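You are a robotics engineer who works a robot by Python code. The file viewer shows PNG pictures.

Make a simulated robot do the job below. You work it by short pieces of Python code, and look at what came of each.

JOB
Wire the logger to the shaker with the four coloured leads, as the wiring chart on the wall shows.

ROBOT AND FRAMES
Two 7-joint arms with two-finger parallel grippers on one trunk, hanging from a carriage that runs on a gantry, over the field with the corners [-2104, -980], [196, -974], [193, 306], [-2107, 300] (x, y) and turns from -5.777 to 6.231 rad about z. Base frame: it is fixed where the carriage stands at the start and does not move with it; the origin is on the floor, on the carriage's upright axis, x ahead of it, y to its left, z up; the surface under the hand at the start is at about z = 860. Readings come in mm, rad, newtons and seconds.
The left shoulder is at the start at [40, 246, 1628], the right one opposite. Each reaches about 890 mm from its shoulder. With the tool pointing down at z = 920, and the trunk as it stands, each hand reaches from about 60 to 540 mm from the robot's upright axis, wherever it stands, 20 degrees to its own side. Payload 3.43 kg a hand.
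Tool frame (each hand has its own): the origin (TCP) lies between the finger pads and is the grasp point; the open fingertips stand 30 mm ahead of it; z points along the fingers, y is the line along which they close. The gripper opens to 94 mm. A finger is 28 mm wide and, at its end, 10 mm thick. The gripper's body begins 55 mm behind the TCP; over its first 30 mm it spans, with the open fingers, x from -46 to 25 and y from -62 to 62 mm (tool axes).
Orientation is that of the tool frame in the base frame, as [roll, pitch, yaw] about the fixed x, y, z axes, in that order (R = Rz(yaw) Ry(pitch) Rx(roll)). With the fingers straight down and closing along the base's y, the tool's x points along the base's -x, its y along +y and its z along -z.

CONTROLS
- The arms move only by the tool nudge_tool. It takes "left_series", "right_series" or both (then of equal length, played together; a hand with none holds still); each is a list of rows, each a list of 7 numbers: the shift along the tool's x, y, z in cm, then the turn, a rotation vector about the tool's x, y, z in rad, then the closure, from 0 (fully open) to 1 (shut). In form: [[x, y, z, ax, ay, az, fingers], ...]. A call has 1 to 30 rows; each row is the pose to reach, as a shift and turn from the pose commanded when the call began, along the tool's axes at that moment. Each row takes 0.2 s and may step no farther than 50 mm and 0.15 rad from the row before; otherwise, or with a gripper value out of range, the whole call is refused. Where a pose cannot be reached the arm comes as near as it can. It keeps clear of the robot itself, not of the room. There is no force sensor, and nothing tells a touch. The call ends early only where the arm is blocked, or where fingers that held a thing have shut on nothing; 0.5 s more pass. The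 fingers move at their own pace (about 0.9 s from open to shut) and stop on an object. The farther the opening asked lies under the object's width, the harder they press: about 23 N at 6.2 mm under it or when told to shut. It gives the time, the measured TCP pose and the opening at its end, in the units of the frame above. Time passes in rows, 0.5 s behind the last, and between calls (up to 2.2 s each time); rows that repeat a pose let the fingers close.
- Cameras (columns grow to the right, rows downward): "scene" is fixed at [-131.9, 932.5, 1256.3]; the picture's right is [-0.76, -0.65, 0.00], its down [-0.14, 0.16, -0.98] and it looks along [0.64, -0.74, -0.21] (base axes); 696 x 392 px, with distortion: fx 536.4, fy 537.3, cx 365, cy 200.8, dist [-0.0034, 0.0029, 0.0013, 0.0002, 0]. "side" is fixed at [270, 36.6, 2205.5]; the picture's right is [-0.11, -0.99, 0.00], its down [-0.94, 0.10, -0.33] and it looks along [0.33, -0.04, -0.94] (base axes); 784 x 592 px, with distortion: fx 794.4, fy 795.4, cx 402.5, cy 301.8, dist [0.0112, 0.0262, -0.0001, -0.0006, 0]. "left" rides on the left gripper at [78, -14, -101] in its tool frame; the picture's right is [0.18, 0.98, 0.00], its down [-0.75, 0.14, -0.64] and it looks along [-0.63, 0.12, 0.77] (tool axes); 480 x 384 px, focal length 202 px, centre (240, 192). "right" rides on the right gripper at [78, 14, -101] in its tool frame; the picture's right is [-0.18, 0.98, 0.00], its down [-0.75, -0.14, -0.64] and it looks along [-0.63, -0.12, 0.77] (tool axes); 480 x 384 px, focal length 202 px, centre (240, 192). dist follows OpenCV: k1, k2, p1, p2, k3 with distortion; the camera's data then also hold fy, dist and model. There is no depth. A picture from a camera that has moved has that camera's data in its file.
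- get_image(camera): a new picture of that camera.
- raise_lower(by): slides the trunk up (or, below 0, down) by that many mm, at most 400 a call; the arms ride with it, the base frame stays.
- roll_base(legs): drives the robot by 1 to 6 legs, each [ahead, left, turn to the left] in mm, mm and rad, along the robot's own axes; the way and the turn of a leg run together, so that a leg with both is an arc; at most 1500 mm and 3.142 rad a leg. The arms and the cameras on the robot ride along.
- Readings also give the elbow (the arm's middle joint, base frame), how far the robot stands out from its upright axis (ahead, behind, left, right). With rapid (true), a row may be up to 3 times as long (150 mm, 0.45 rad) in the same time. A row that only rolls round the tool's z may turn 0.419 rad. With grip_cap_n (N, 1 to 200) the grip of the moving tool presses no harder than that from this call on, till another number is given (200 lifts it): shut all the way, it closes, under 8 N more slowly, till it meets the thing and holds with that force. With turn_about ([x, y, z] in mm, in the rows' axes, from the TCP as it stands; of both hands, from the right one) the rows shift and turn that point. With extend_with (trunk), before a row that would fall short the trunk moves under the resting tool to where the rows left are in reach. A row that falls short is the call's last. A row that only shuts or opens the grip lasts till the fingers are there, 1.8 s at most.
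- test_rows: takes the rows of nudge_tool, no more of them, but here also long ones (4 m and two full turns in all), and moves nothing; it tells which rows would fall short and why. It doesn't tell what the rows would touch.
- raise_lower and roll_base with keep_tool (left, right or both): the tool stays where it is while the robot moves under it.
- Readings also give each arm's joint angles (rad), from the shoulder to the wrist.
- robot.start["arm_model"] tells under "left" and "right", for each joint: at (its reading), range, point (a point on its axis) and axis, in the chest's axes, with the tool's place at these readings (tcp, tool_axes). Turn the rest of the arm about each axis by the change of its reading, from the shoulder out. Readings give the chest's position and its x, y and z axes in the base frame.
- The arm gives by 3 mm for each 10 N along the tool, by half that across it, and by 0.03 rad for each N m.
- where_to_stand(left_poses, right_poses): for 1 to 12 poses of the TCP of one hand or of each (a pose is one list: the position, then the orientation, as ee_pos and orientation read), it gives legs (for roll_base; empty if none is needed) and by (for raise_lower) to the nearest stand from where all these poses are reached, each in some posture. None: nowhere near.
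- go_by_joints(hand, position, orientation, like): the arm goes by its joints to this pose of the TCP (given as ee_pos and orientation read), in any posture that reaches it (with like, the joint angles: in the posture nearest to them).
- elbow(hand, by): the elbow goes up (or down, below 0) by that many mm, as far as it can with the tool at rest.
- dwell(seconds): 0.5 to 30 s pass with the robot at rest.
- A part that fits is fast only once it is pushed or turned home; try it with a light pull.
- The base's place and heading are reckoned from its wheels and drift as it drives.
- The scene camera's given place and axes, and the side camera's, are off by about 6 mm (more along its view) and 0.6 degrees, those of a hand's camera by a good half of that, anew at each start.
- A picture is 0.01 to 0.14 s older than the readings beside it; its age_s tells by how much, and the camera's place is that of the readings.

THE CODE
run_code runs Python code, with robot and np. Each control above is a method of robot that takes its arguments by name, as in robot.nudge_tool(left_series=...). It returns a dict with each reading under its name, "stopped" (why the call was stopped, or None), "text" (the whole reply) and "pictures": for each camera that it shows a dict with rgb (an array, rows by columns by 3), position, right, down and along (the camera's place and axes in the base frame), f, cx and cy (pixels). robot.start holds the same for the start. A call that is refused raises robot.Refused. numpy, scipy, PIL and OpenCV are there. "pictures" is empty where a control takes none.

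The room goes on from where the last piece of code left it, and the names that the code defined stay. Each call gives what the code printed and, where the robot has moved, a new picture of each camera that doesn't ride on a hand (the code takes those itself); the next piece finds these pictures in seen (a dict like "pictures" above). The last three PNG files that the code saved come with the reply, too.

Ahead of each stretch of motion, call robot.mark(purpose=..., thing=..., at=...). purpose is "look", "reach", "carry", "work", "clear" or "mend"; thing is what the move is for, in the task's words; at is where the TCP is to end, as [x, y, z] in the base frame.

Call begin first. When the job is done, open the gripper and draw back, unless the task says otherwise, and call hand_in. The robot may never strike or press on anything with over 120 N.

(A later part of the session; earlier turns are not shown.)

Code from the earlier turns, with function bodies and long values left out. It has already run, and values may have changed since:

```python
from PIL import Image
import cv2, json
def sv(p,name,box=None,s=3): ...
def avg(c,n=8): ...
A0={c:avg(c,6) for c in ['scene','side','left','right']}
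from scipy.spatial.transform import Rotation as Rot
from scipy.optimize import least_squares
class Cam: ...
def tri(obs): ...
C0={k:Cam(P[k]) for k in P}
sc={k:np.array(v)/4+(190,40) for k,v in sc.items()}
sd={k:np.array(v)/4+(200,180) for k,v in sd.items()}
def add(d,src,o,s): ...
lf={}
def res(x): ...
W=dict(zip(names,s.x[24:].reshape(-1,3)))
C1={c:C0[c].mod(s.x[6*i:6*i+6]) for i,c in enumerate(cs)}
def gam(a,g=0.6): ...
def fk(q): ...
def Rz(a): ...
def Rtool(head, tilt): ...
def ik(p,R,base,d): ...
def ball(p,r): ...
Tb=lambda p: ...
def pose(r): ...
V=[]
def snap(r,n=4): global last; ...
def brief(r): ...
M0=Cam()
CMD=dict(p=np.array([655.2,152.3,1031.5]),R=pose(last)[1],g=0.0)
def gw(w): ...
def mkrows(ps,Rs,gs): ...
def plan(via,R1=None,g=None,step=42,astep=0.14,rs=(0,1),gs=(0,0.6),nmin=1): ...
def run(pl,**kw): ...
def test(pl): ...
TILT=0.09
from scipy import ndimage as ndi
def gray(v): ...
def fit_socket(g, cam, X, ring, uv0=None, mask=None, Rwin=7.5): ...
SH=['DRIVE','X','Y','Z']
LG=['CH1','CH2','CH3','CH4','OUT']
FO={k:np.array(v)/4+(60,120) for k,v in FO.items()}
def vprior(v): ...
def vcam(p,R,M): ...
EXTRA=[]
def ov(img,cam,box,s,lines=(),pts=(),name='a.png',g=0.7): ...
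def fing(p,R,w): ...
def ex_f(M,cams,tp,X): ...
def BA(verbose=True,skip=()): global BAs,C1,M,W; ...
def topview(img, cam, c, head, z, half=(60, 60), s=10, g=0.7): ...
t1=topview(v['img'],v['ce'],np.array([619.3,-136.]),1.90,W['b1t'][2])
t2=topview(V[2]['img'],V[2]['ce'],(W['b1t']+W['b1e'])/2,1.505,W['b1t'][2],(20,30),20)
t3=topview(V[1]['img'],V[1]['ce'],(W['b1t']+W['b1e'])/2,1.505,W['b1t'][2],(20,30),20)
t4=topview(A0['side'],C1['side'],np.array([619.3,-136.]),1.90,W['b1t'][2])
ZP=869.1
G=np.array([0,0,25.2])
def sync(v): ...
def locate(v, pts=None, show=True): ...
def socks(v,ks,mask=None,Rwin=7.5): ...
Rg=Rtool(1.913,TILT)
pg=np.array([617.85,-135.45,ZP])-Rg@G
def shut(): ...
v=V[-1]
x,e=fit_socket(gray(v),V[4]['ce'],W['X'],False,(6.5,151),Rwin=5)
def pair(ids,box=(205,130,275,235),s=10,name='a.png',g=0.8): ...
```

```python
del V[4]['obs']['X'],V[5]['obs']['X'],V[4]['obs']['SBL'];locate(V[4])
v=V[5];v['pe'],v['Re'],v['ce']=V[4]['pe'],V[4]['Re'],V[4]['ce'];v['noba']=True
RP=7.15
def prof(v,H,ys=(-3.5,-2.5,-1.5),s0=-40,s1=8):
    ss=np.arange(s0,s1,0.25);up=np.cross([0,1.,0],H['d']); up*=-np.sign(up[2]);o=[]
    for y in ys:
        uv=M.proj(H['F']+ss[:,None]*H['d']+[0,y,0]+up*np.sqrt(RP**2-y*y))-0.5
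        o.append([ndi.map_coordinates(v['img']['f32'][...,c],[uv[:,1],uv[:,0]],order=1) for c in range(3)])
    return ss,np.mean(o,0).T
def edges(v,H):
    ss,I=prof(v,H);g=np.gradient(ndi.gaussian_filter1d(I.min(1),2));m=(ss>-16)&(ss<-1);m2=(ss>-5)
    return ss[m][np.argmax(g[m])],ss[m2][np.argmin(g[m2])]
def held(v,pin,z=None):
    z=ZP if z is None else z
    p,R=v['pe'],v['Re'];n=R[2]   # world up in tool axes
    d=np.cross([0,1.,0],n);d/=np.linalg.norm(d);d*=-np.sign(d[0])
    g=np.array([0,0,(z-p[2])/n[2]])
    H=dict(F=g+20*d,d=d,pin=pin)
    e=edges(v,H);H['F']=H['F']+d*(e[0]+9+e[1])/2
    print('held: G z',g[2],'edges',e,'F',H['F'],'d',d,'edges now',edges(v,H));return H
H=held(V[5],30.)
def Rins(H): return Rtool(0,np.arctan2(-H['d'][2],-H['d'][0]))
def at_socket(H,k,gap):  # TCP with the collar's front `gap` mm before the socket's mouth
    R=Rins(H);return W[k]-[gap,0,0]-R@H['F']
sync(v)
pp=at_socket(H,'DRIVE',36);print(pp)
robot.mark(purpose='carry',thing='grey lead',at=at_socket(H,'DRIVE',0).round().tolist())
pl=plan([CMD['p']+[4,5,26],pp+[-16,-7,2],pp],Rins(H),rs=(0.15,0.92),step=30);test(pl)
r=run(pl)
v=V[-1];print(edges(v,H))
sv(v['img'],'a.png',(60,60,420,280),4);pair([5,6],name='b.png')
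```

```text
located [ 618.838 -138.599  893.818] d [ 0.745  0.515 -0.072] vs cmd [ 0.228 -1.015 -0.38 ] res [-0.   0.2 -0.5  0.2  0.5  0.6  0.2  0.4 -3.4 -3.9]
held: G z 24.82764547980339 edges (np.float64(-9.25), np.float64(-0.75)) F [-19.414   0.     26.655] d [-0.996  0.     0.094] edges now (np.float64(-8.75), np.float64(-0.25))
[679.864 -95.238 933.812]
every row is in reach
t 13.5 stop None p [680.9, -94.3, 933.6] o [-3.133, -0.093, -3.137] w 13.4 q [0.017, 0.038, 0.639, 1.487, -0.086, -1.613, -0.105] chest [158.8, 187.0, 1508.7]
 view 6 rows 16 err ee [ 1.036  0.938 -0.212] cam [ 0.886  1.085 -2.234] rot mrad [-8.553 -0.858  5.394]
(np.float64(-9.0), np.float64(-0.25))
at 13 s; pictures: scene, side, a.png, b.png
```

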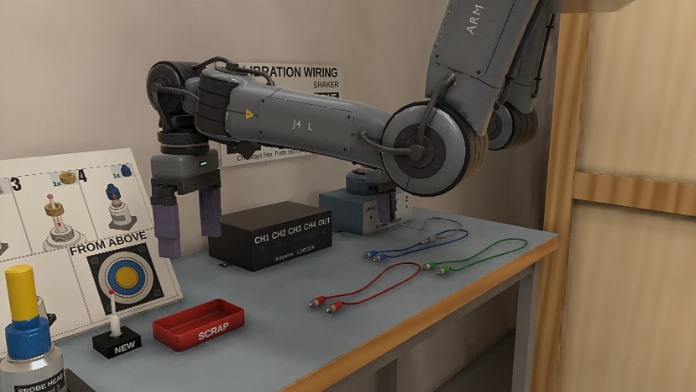

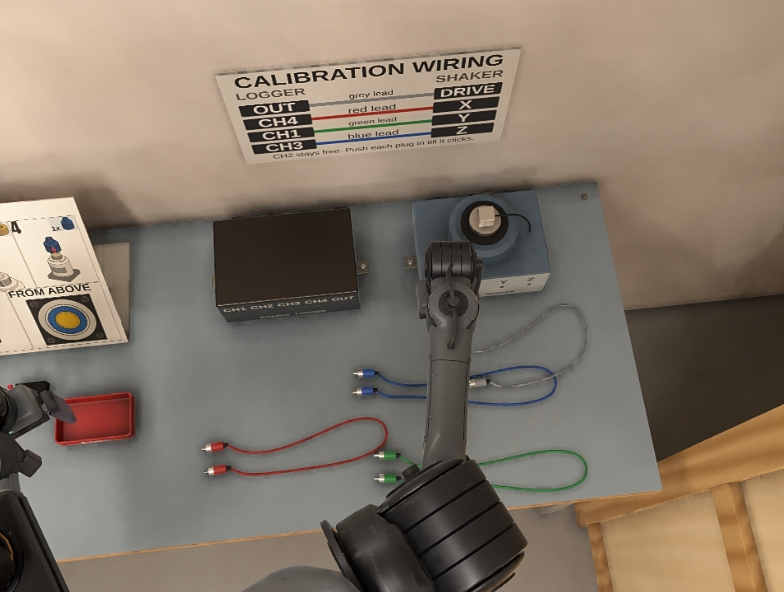

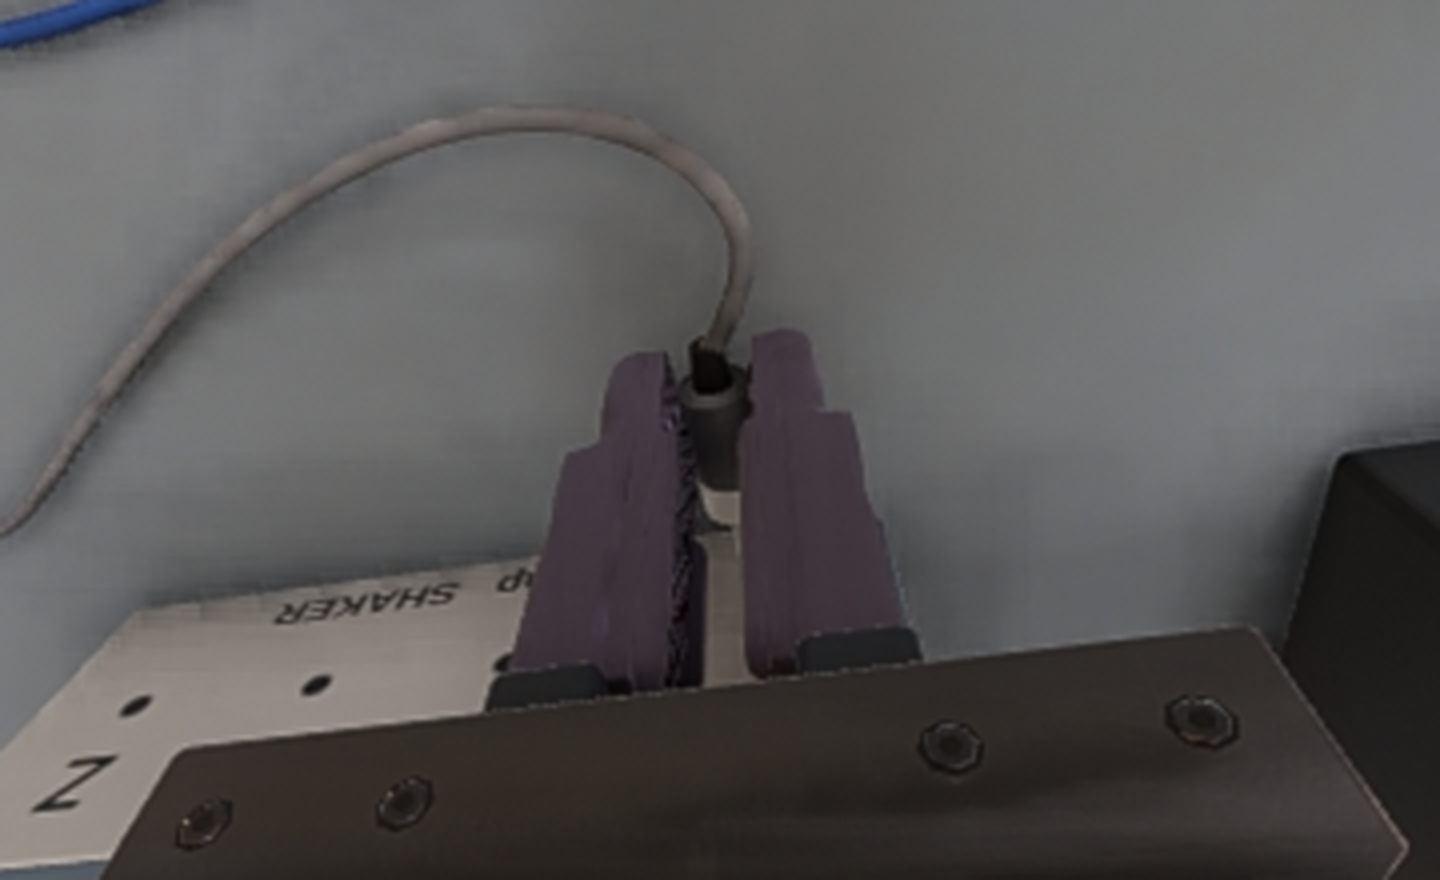

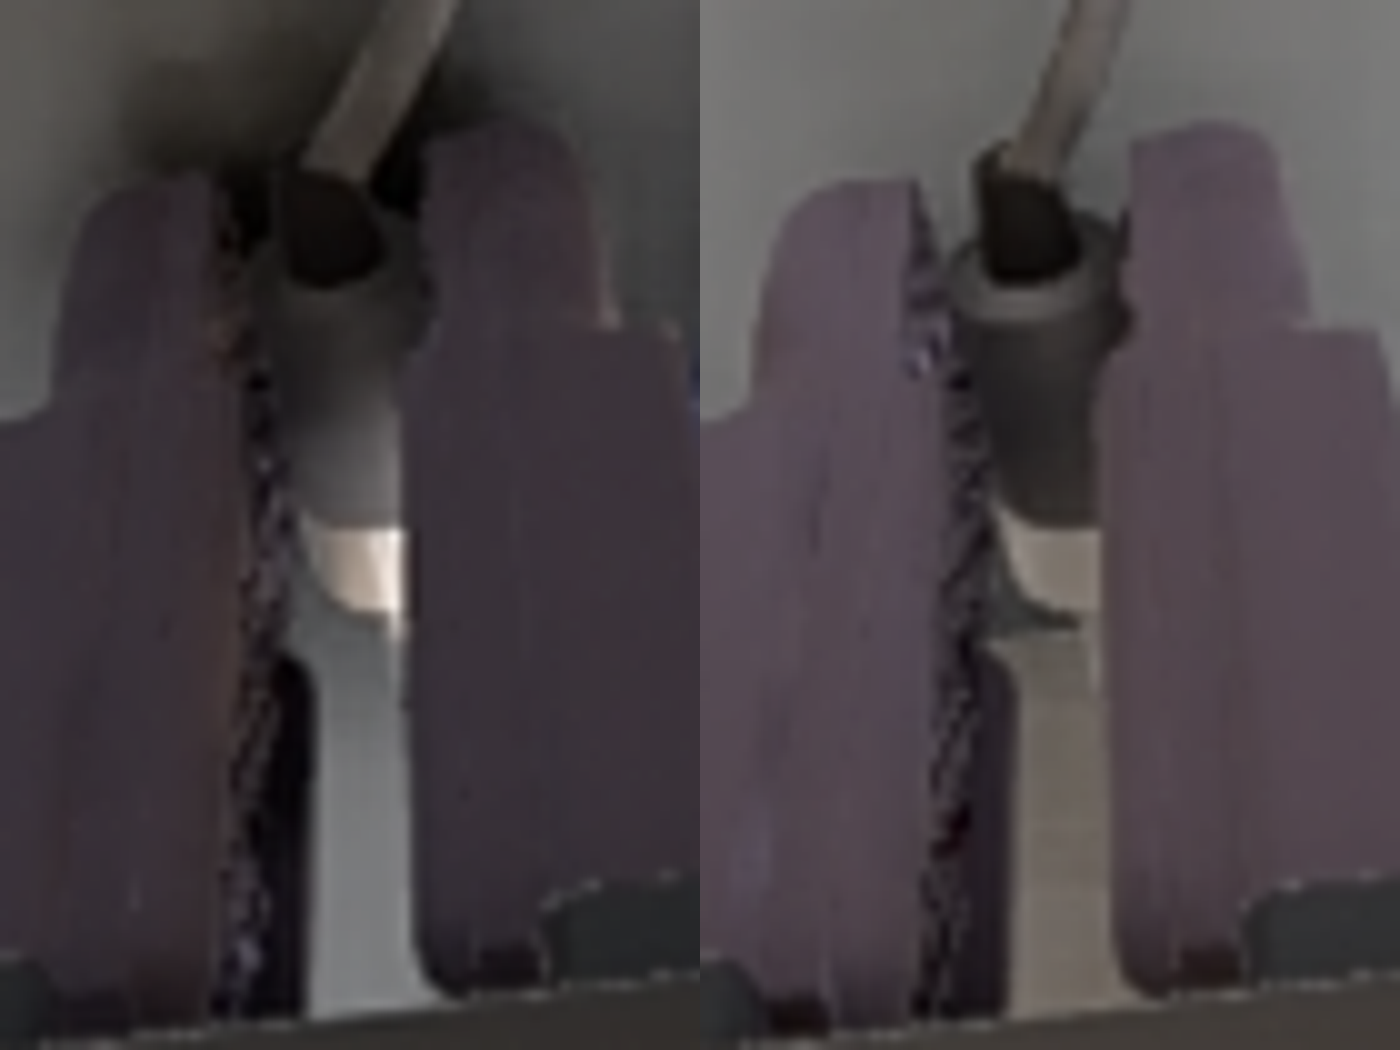

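```python
v=V[6];socks(v,['Y','Z'])
add(v['obs'],dict(SBR=(137,608),LBR=(1338,453)),(60,60),4)
V[4]['obs']['SBL']=np.array((418,828))/4
BA(False)
V[5]['pe'],V[5]['Re']=V[4]['pe'],V[4]['Re'];print([W[k] for k in ('y1t','y1e','y2t','b1t')])
ZP=W['b1t'][2];H=held(V[5],30.)
def where(v,H,k):
    F=v['pe']+v['Re']@H['F'];d=v['Re']@H['d'];print(' collar-socket',F-W[k],'tip-socket',F+d*H['pin']-W[k],'dir',d);return F,d
F,d=where(v,H,'DRIVE')
def circ(c,d,r):
    a=np.cross(d,[0,0,1.]);a/=np.linalg.norm(a);b=np.cross(d,a);t=np.linspace(0,2*np.pi,25)[:,None];return c+r*(np.cos(t)*a+np.sin(t)*b)
def scv(v,H,k,name='b.png'):
    if 'scene' not in v: v['scene']=avg('scene',6)
    F=v['pe']+v['Re']@H['F'];d=v['Re']@H['d']
    u=C1['scene'].proj(W[k]).astype(int);box=(u[0]-10,u[1]-18,u[0]+30,u[1]+18)
    a=ov(v['scene'],C1['scene'],box,18,name=None)
    b=ov(v['scene'],C1['scene'],box,18,fing(v['pe'],v['Re'],v['w'])+[circ(F,d,RP),[F,F+d*H['pin']]],[W[k]],name=None)
    Image.fromarray(np.hstack([a,b])).save(name)
scv(v,H,'DRIVE')
ov(v['img'],v['ce'],(200,130,290,240),10,[circ(F,d,RP),circ(F-9*d,d,RP),circ(F-29.5*d,d,RP),circ(F+30*d,d,2.6),circ(W['DRIVE'],[1,0,0],3.9)],name='a.png');
```

```text
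Y [1.425 0.257] 3.3 4.3
  Z [1.555 0.445] 3.37 4.6
cost 61.754126610855565 295 M [  78.243   13.758 -101.328] [ 0.087  0.257 -0.082] [ 6.2    2.778 -6.3  ] +- [0.243 0.435 0.611] [1.729 1.257 0.916] drift [-0.704  0.782 -0.001] fing [ 13.819  29.238  25.684 -65.637  39.025  21.45    1.194]
 v [0] [ 429.52  -248.926 1151.332] [-0.102 -0.019 -0.074]
 v [1] [ 654.393  152.074 1151.337] [-0.017 -0.123 -0.174]
 v [2] [ 655.071  152.593 1031.733] [-0.269  0.108 -0.161]
 v [3] [ 616.98  -142.719  936.342] [0.323 0.211 0.053]
 v [4] [ 618.647 -138.765  893.816] [ 0.554  0.349 -0.074]
 v [6] [680.29  -94.872 932.983] [-0.581 -0.62   0.362]
CH1 [732.388 259.537 905.226] [0.6 0.6 0.6]
CH2 [732.437 213.446 905.221] [0.5 0.5 0.6]
CH3 [732.489 167.352 905.225] [0.5 0.5 0.6]
CH4 [732.528 121.254 905.231] [0.5 0.4 0.6]
OUT [732.562  75.146 905.237] [0.5 0.4 0.6]
DRIVE [732.777 -95.233 905.213] [0.4 0.4 0.6]
X [ 732.852 -155.469  905.177] [0.4 0.4 0.6]
Y [ 732.923 -203.628  905.172] [0.4 0.5 0.6]
Z [ 732.996 -251.779  905.177] [0.4 0.5 0.6]
LBR [734.551  48.852 861.84 ] [0.6 0.5 0.8]
SBL [733.927 -65.304 861.932] [0.5 0.5 0.7]
[array([601.414, -88.468, 868.595]), array([ 623.193, -150.83 ,  867.739]), array([ 563.135, -102.35 ,  868.895]), array([614.788,  72.224, 868.941])]
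held: G z 24.98520456652008 edges (np.float64(-9.25), np.float64(-0.75)) F [-19.414   0.     26.814] d [-0.996  0.     0.094] edges now (np.float64(-8.75), np.float64(-0.25))
 collar-socket [-35.622   0.192  -0.715] tip-socket [-6.14   0.306 -6.264] dir [ 0.983  0.004 -0.185]
at 13 s; pictures: b.png, a.png
```

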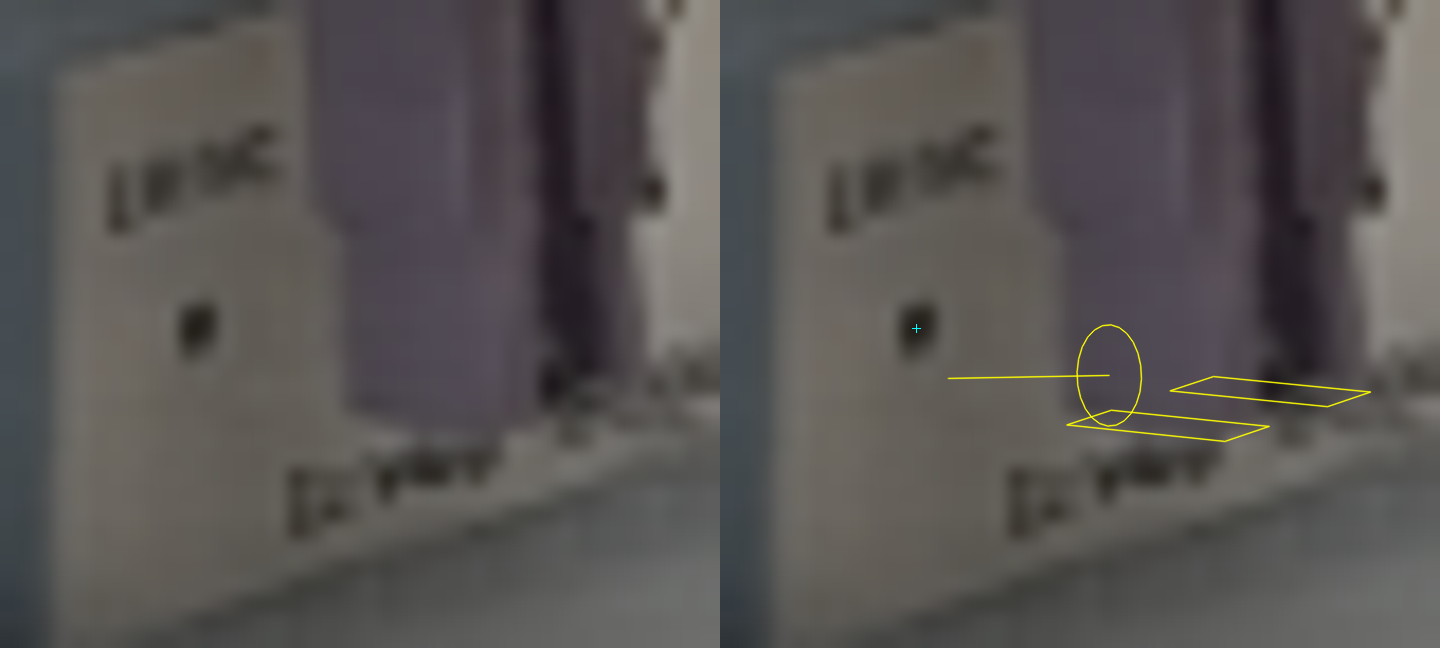

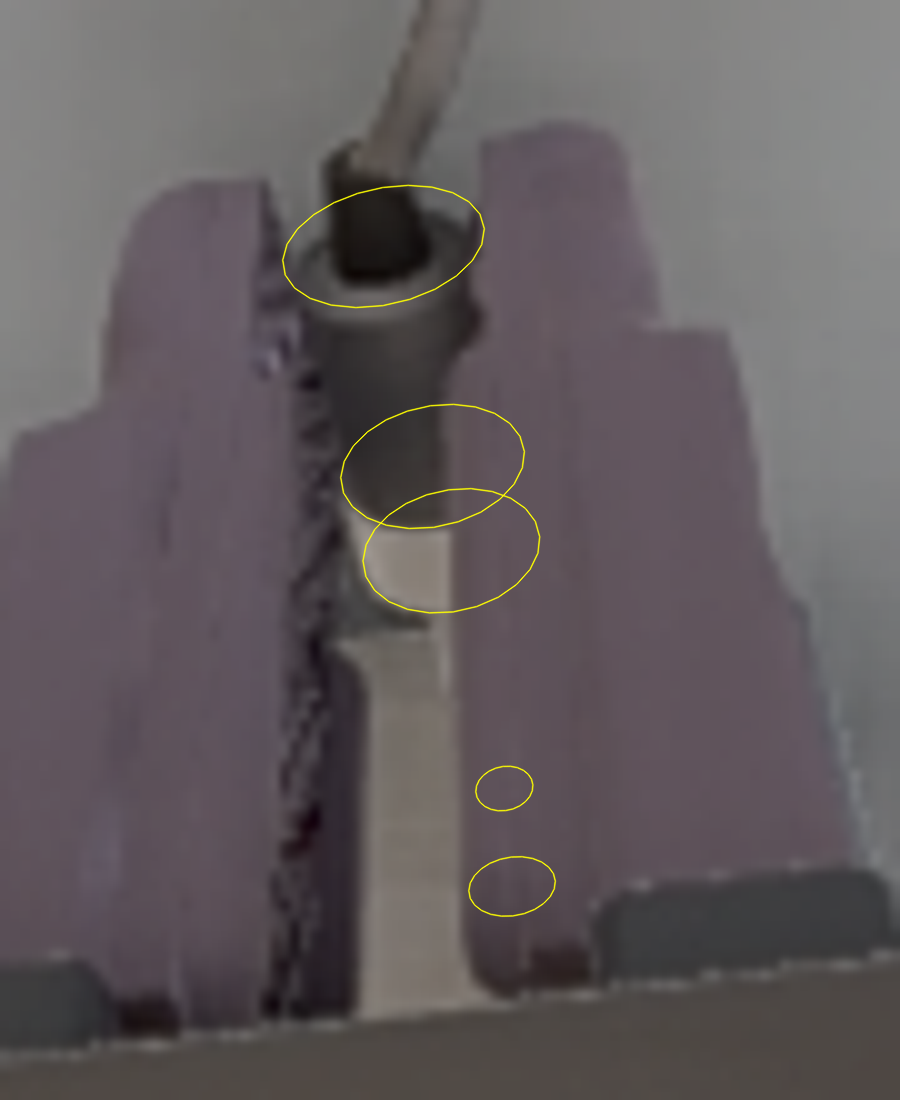

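```python
def Rins(H): return Rtool(0,np.arctan2(H['d'][2],-H['d'][0]))
print(Rins(H)@H['d'])
sync(v)
pp=at_socket(H,'DRIVE',33.5)
robot.mark(purpose='mend',thing='grey lead',at=pp.round().tolist())
pl=plan([pp],Rins(H),astep=0.08);test(pl)
r=run(pl)
v=V[-1];print(edges(v,H));socks(v,['Y','Z']);locate(v);where(v,H,'DRIVE')
scv(v,H,'DRIVE')
def hv(v,H,k,name='a.png'):
    F=v['pe']+v['Re']@H['F'];d=v['Re']@H['d']
    ov(v['img'],v['ce'],(60,100,420,260),4,[circ(F,d,RP),circ(F+H['pin']*d,d,2.6),circ(W[k],[1,0,0],3.7)],[W[j] for j in LG+SH+['SBR','SBL','LBR','LBL'] if j!=k],name=name)
hv(v,H,'DRIVE')
```

```text
[1. 0. 0.]
every row is in reach
t 14.7 stop None p [677.3, -95.1, 931.0] o [3.133, 0.095, 3.136] w 13.4 q [-0.044, -0.059, 0.71, 1.597, -0.112, -1.435, -0.143] chest [158.8, 187.0, 1508.7]
 view 7 rows 4 err ee [-0.134  0.133  0.911] cam [0.64  2.112 0.991] rot mrad [ 8.551 -1.123 -4.782]
(np.float64(-8.75), np.float64(-0.25))
  Y [0.697 0.452] 3.33 4.4
  Z [0.654 0.421] 3.31 4.9
 located [677.167 -94.489 930.849] d [-0.515 -0.42  -0.18 ] vs cmd [-0.268  0.744  0.76 ] res [-0.3 -0.2  0.  -0.1]
 collar-socket [-33.75    0.868   0.776] tip-socket [-3.75   0.775  0.796] dir [ 1.    -0.003  0.001]
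at 15 s; pictures: scene, side, b.png, a.png
```

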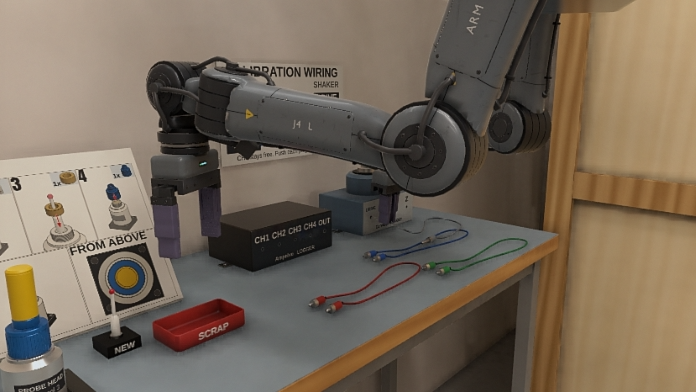

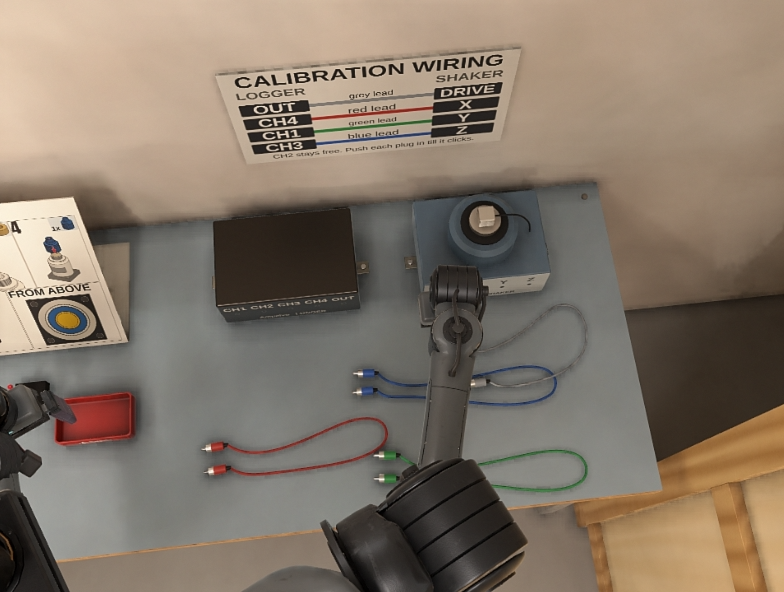

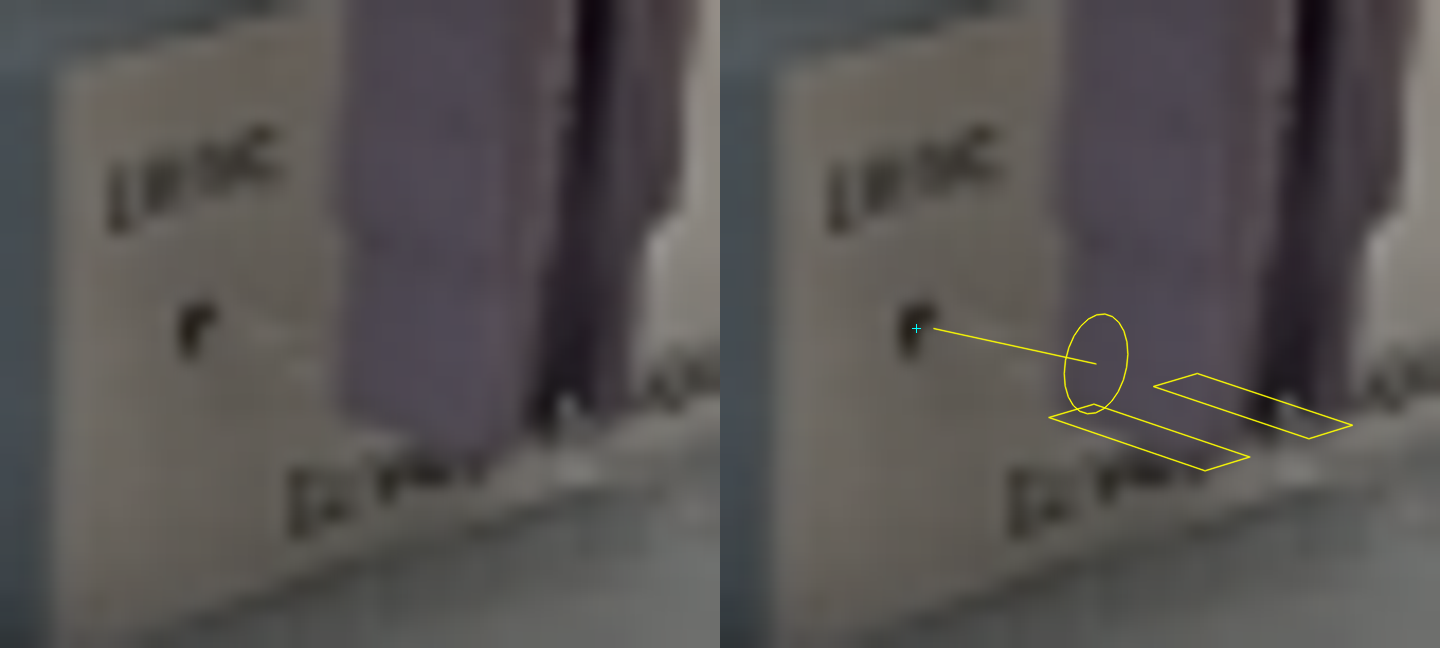

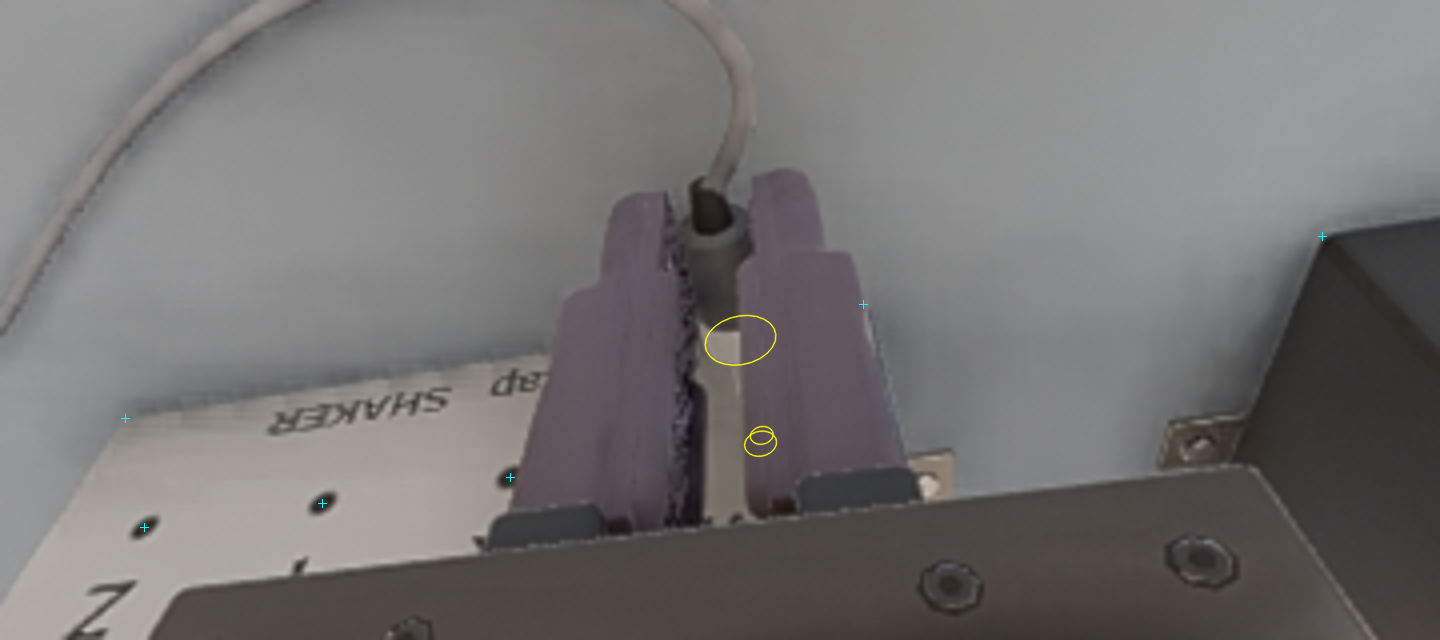

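```python
def scd(v,H,k,ref=None,name='b.png',lo=None,hi=None):
    if 'scene' not in v: v['scene']=avg('scene',6)
    F=v['pe']+v['Re']@H['F'];d=v['Re']@H['d']
    u=C1['scene'].proj(W[k]).astype(int);box=(u[0]-5,u[1]-7,u[0]+13,u[1]+9)
    a=v['scene']['f32'];c=a[box[1]:box[3],box[0]:box[2]].mean(2);m=np.median(c)
    lo=m-15 if lo is None else lo;hi=m+15 if hi is None else hi
    st=dict(f32=np.clip((a-lo)/(hi-lo)*255,0,255),rgb=None)
    i1=ov(st,C1['scene'],box,40,name=None,g=1)
    i2=ov(st,C1['scene'],box,40,[circ(F,d,RP),[F+[0,0,2.6],F+d*H['pin']+[0,0,2.6],F+d*H['pin']-[0,0,2.6],F-[0,0,2.6]]],[W[k]],name=None,g=1)
    Image.fromarray(np.hstack([i1,i2])).save(name)
v['scene']=avg('scene',16)
scd(v,H,'DRIVE')
```

```text
at 15 s; pictures: b.png
```

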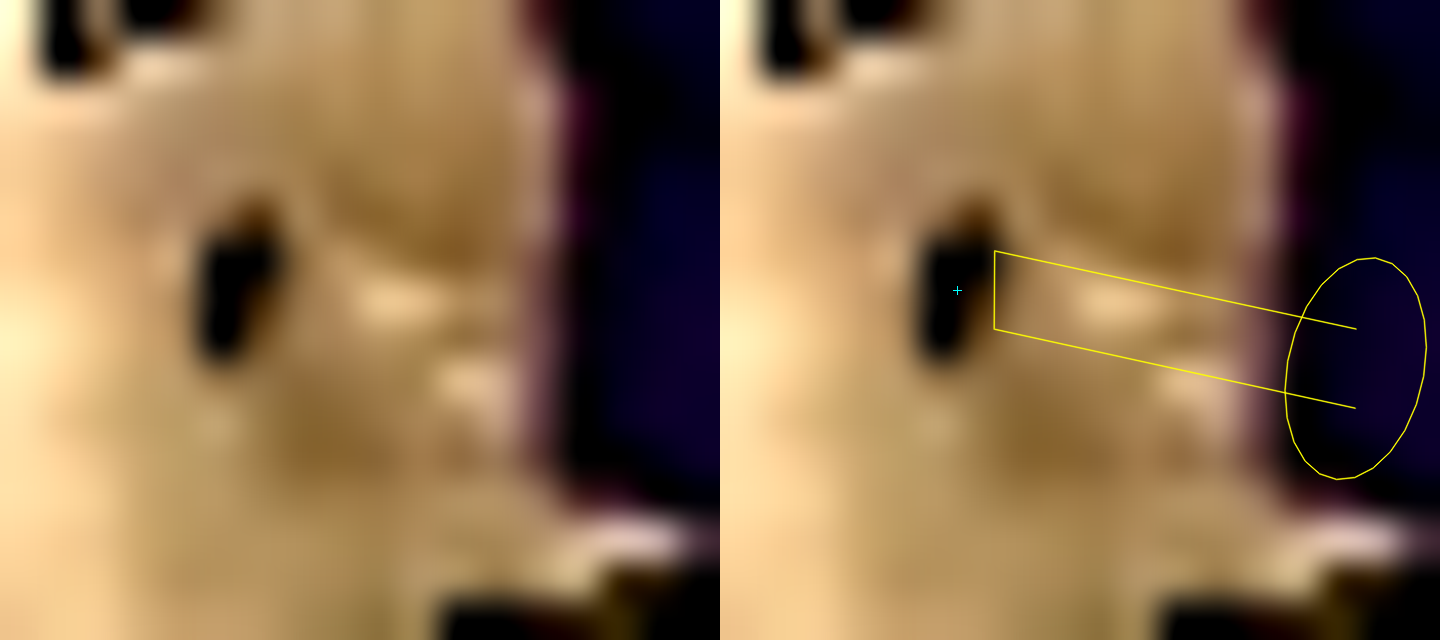

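```python
def shifts(ds,g=None):
    ps=[CMD['p']+np.array(d,float) for d in ds]
    return run((ps,[CMD['R']]*len(ps),[CMD['g'] if g is None else g]*len(ps)))
sync(v)
robot.mark(purpose='work',thing='grey lead',at=at_socket(H,'DRIVE',0).round().tolist())
r=shifts([(2,-0.7,-0.4),(5,-0.7,-0.4),(9,-0.7,-0.4),(12,-0.7,-0.4)])
v=V[-1];print(edges(v,H));socks(v,['Y','Z']);locate(v);where(v,H,'DRIVE')
pair([7,8]);scv(v,H,'DRIVE')
```

```text
t 15.8 stop None p [688.6, -96.4, 931.2] o [3.132, 0.094, 3.14] w 13.4 q [-0.017, -0.037, 0.707, 1.56, -0.11, -1.431, -0.143] chest [158.7, 187.0, 1508.7]
 view 8 rows 4 err ee [-0.567 -1.211  0.751] cam [0.568 0.22  0.23 ] rot mrad [1.797 0.574 2.425]
(np.float64(-8.75), np.float64(-0.25))
  Y [-0.093  0.669] 3.34 4.5
  Z [-0.15   0.635] 3.33 4.8
 located [688.888 -95.643 930.467] d [-0.282  0.088 -0.481] vs cmd [-0.279 -0.454  0.018] res [-0.1 -0.2  0.1 -0.1]
 collar-socket [-22.045  -0.211   0.381] tip-socket [ 7.955 -0.224  0.383] dir [ 1. -0.  0.]
at 16 s; pictures: scene, side, a.png, b.png
```

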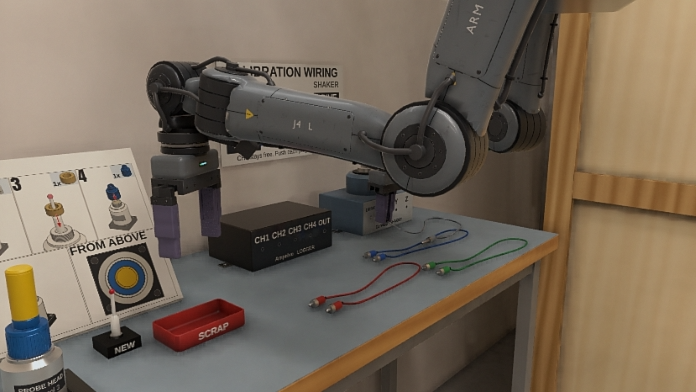

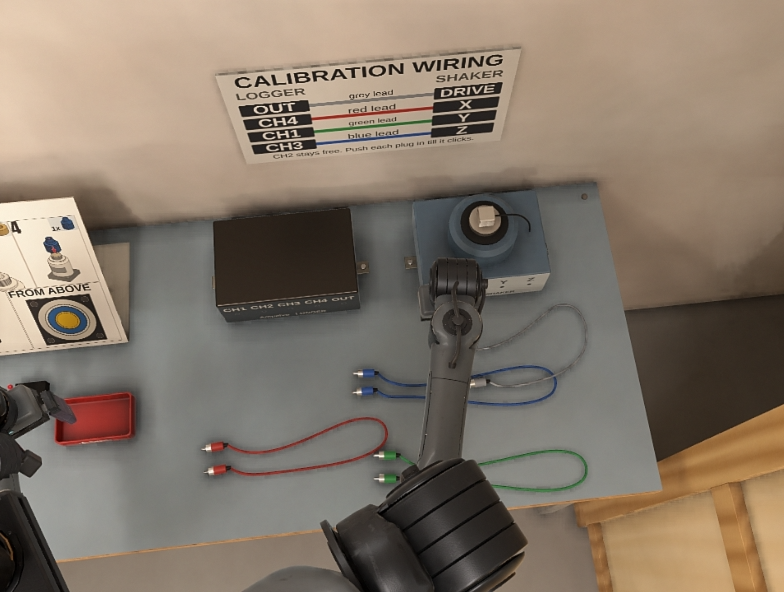

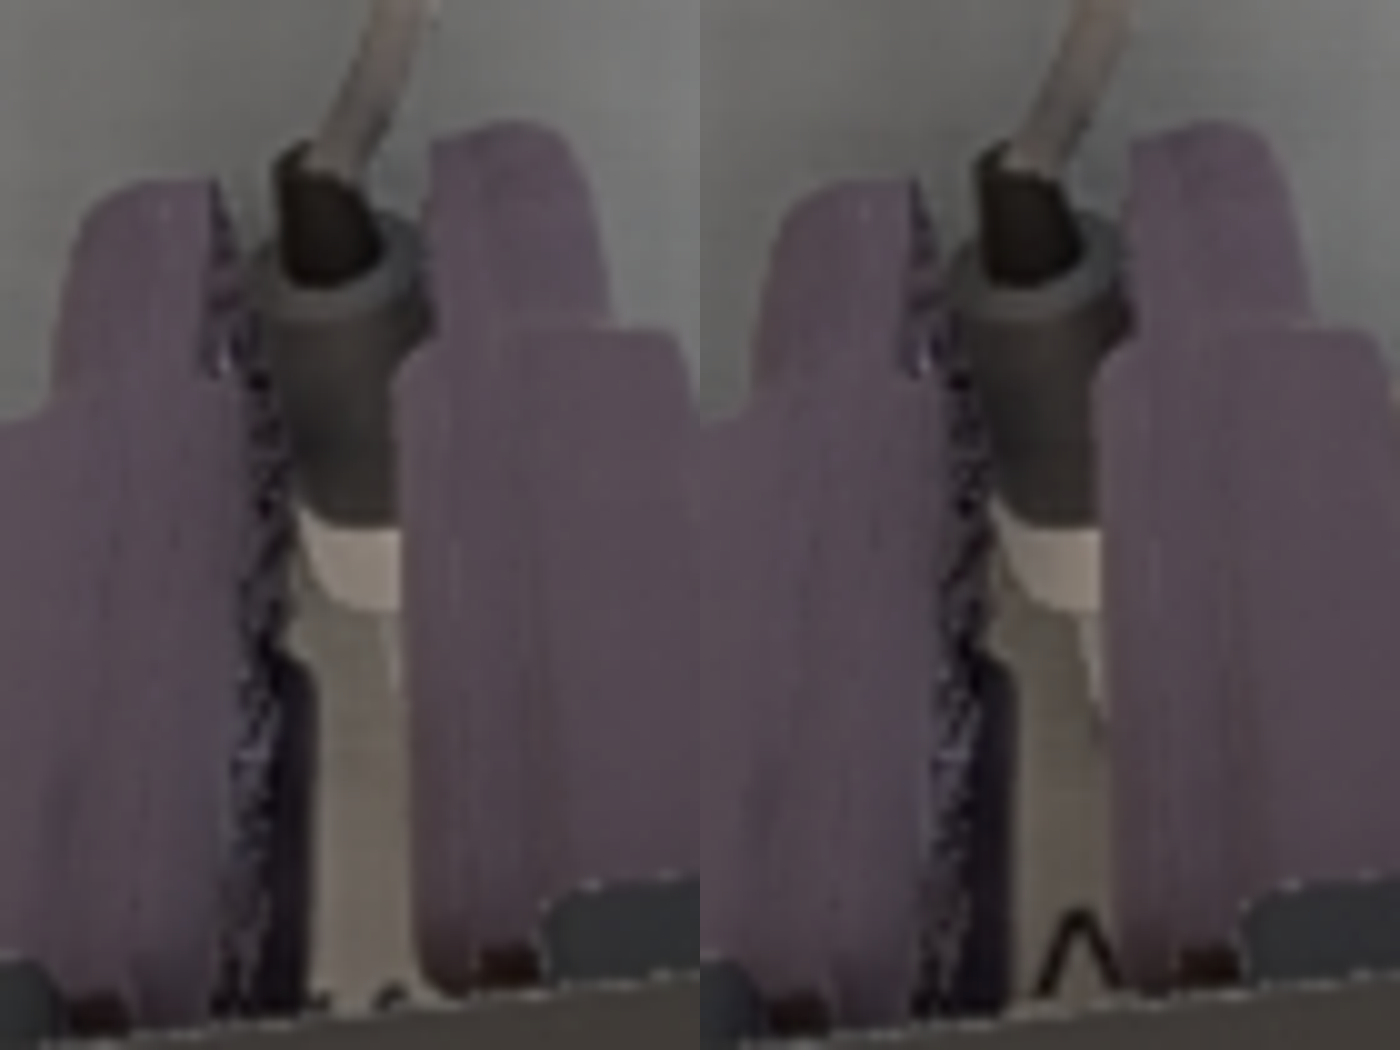

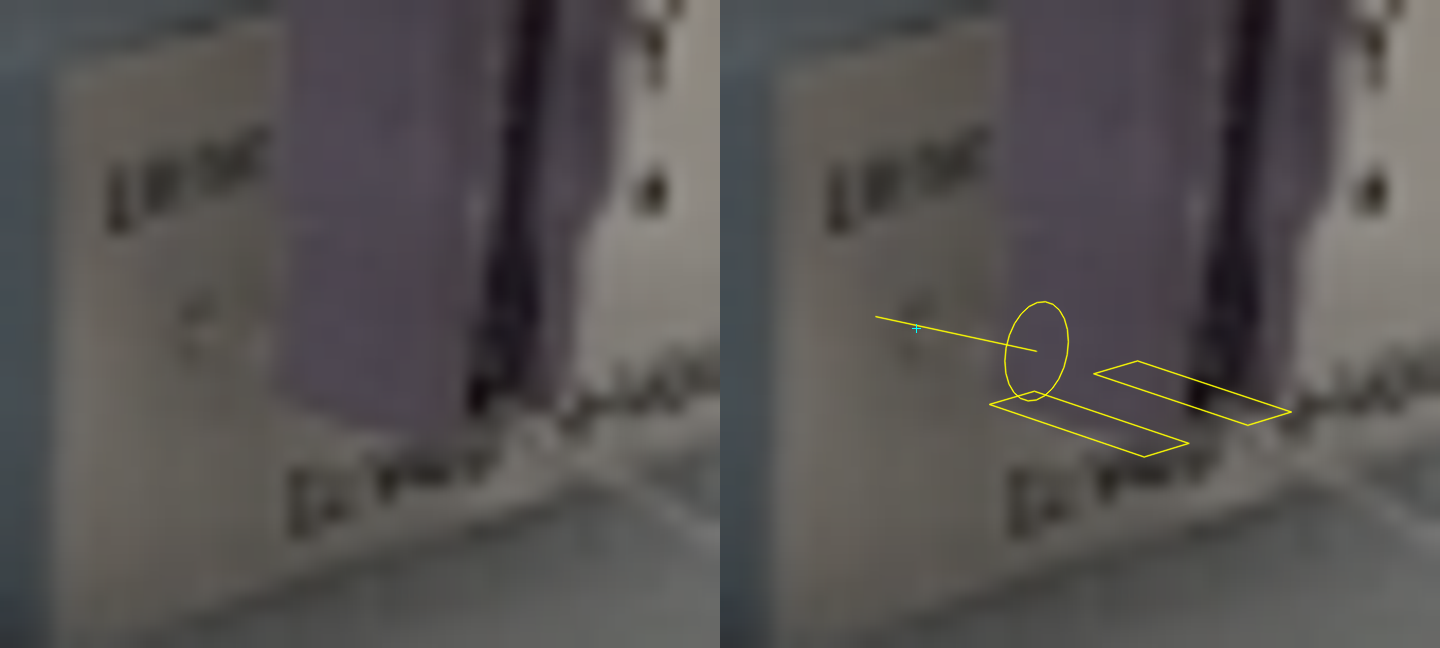

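```python
r=shifts([(6,0.1,0),(13,0.1,0),(19,0.1,0),(22,0.1,0),(24.5,0.1,0)])
v=V[-1];print(edges(v,H));socks(v,['Y','Z']);locate(v);where(v,H,'DRIVE')
pair([8,9]);scv(v,H,'DRIVE')
```

```text
t 17.1 stop None p [703.8, -95.7, 928.2] o [3.131, 0.066, 3.138] w 13.4 q [0.031, 0.007, 0.689, 1.487, -0.099, -1.45, -0.134] chest [156.6, 187.4, 1508.9]
 view 9 rows 5 err ee [-9.867 -0.611 -2.249] cam [-9.706 -0.644 -2.397] rot mrad [ 2.9   28.568  0.48 ]
(np.float64(-11.75), np.float64(-2.25))
  Y [-0.186 -0.016] 3.34 5.1
  Z [-0.141 -0.013] 3.36 5.4
 located [703.991 -95.586 928.167] d [ 0.052  0.111 -0.009] vs cmd [-9.676 -0.497 -2.282] res [ 0.2  0.  -0.1 -0. ]
 collar-socket [-7.619 -0.137 -2.498] tip-socket [22.37  -0.172 -3.304] dir [ 1.    -0.001 -0.027]
at 17 s; pictures: scene, side, a.png, b.png
```

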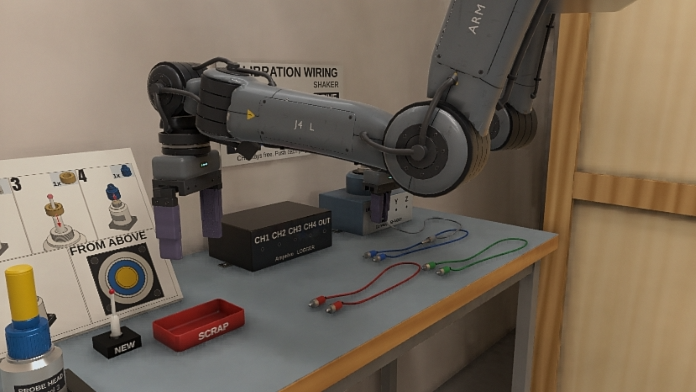

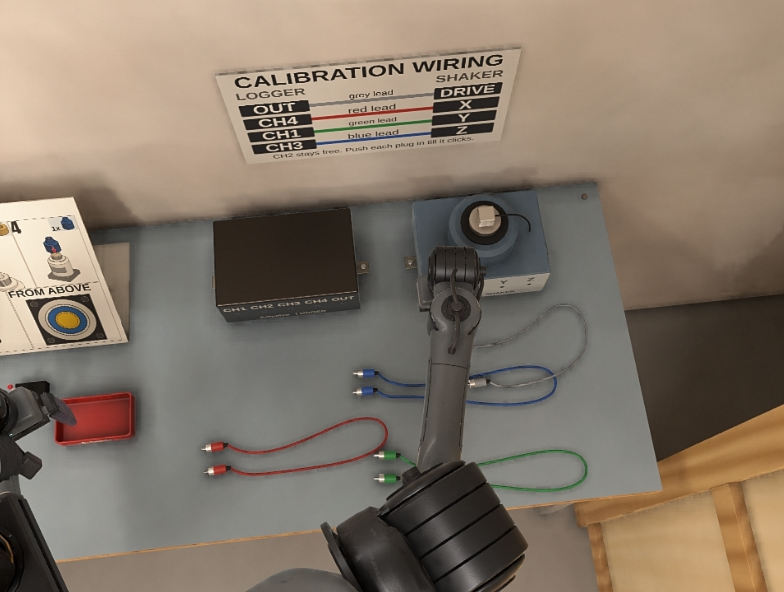

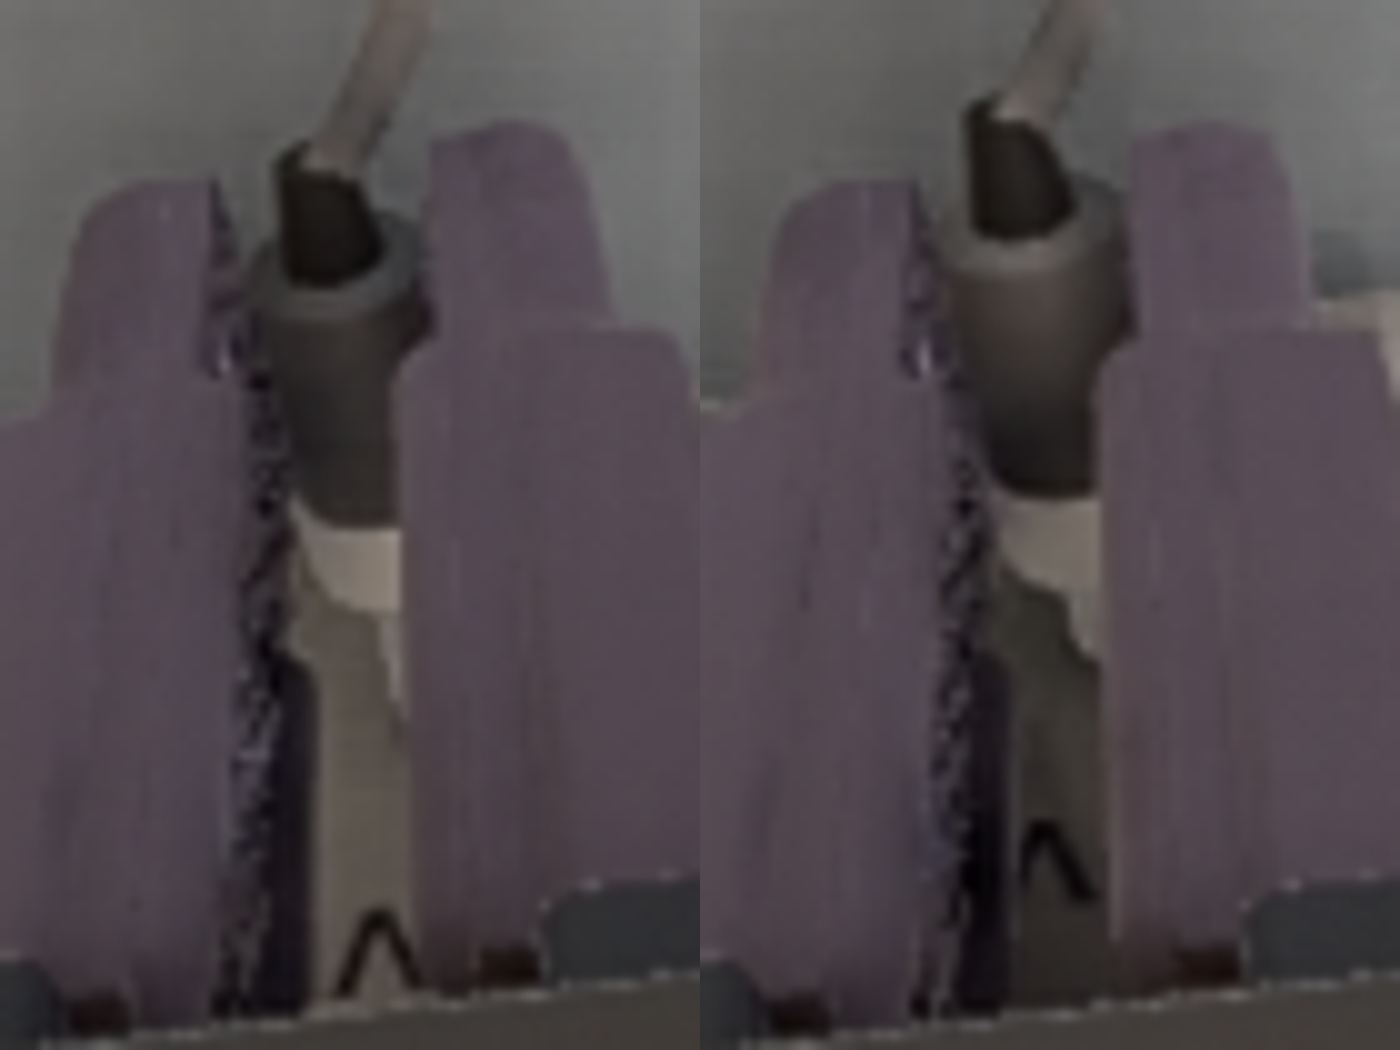

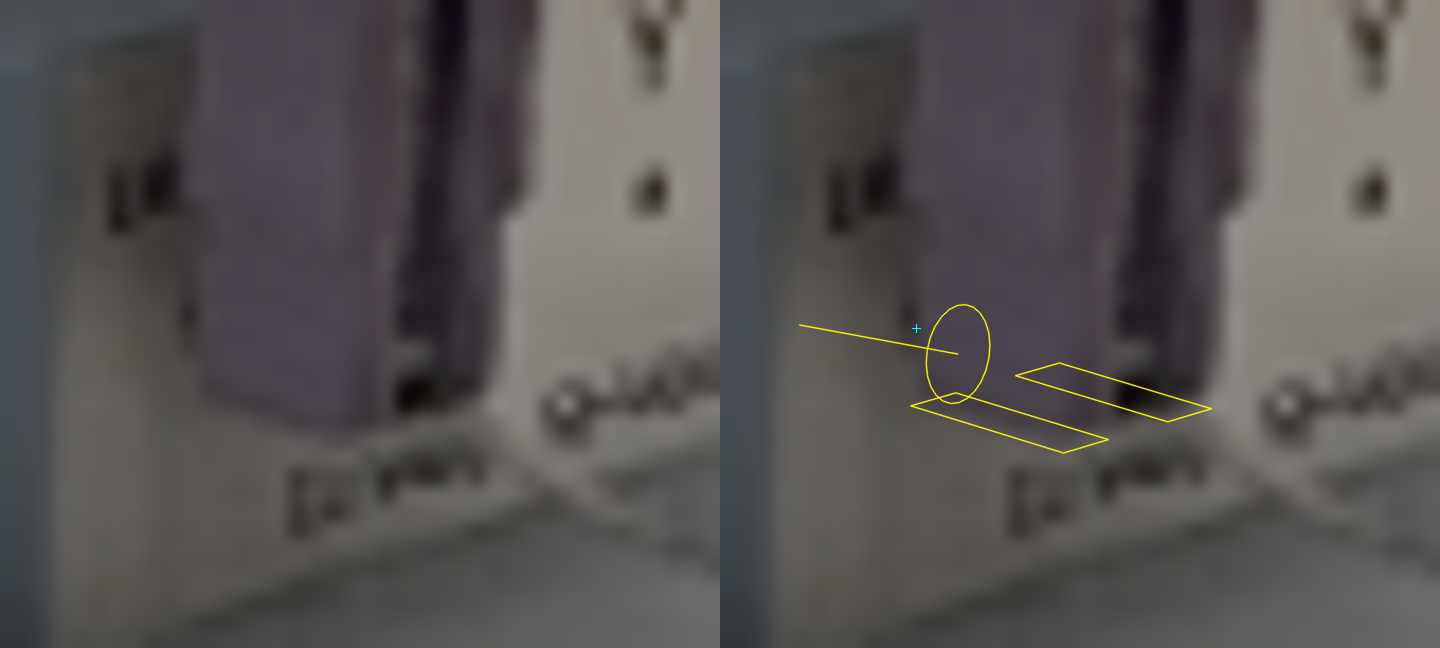

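```python
i=snap(last);v=V[i];v['cmd']=dict(CMD);v['noba']=True;V[9]['noba']=True
print(v['cam'].t,V[9]['cam'].t, 1000*Rot.from_matrix(v['cam'].R@V[9]['cam'].R.T).as_rotvec())
print(edges(v,H));socks(v,['Y','Z']);locate(v);where(v,H,'DRIVE')
ims=[]
for j in (8,i):
    u=V[j];ims.append(ov(u['img'],u['ce'],(220,135,260,225),14,[circ(W['DRIVE'],[1,0,0],3.9)],name=None,g=0.6))
ims.append(ov(v['img'],v['ce'],(220,135,260,225),14,[circ(W['DRIVE']-[x,0,0],[1,0,0],RP) for x in (11.5,20.5,39.8)],name=None,g=0.6))
Image.fromarray(np.hstack(ims)).save('a.png')
```

```text
[ 619.1  -82.8 1023.9] [ 619.1  -82.8 1023.9] [0. 0. 0.]
(np.float64(-11.75), np.float64(-2.25))
  Y [-0.185 -0.019] 3.34 4.8
  Z [-0.144 -0.01 ] 3.36 5.0
 located [703.993 -95.588 928.165] d [ 0.054  0.11  -0.01 ] vs cmd [-9.674 -0.499 -2.284] res [ 0.1  0.  -0.1 -0. ]
 collar-socket [-7.617 -0.138 -2.5  ] tip-socket [22.373 -0.174 -3.305] dir [ 1.    -0.001 -0.027]
at 17 s; pictures: a.png
```

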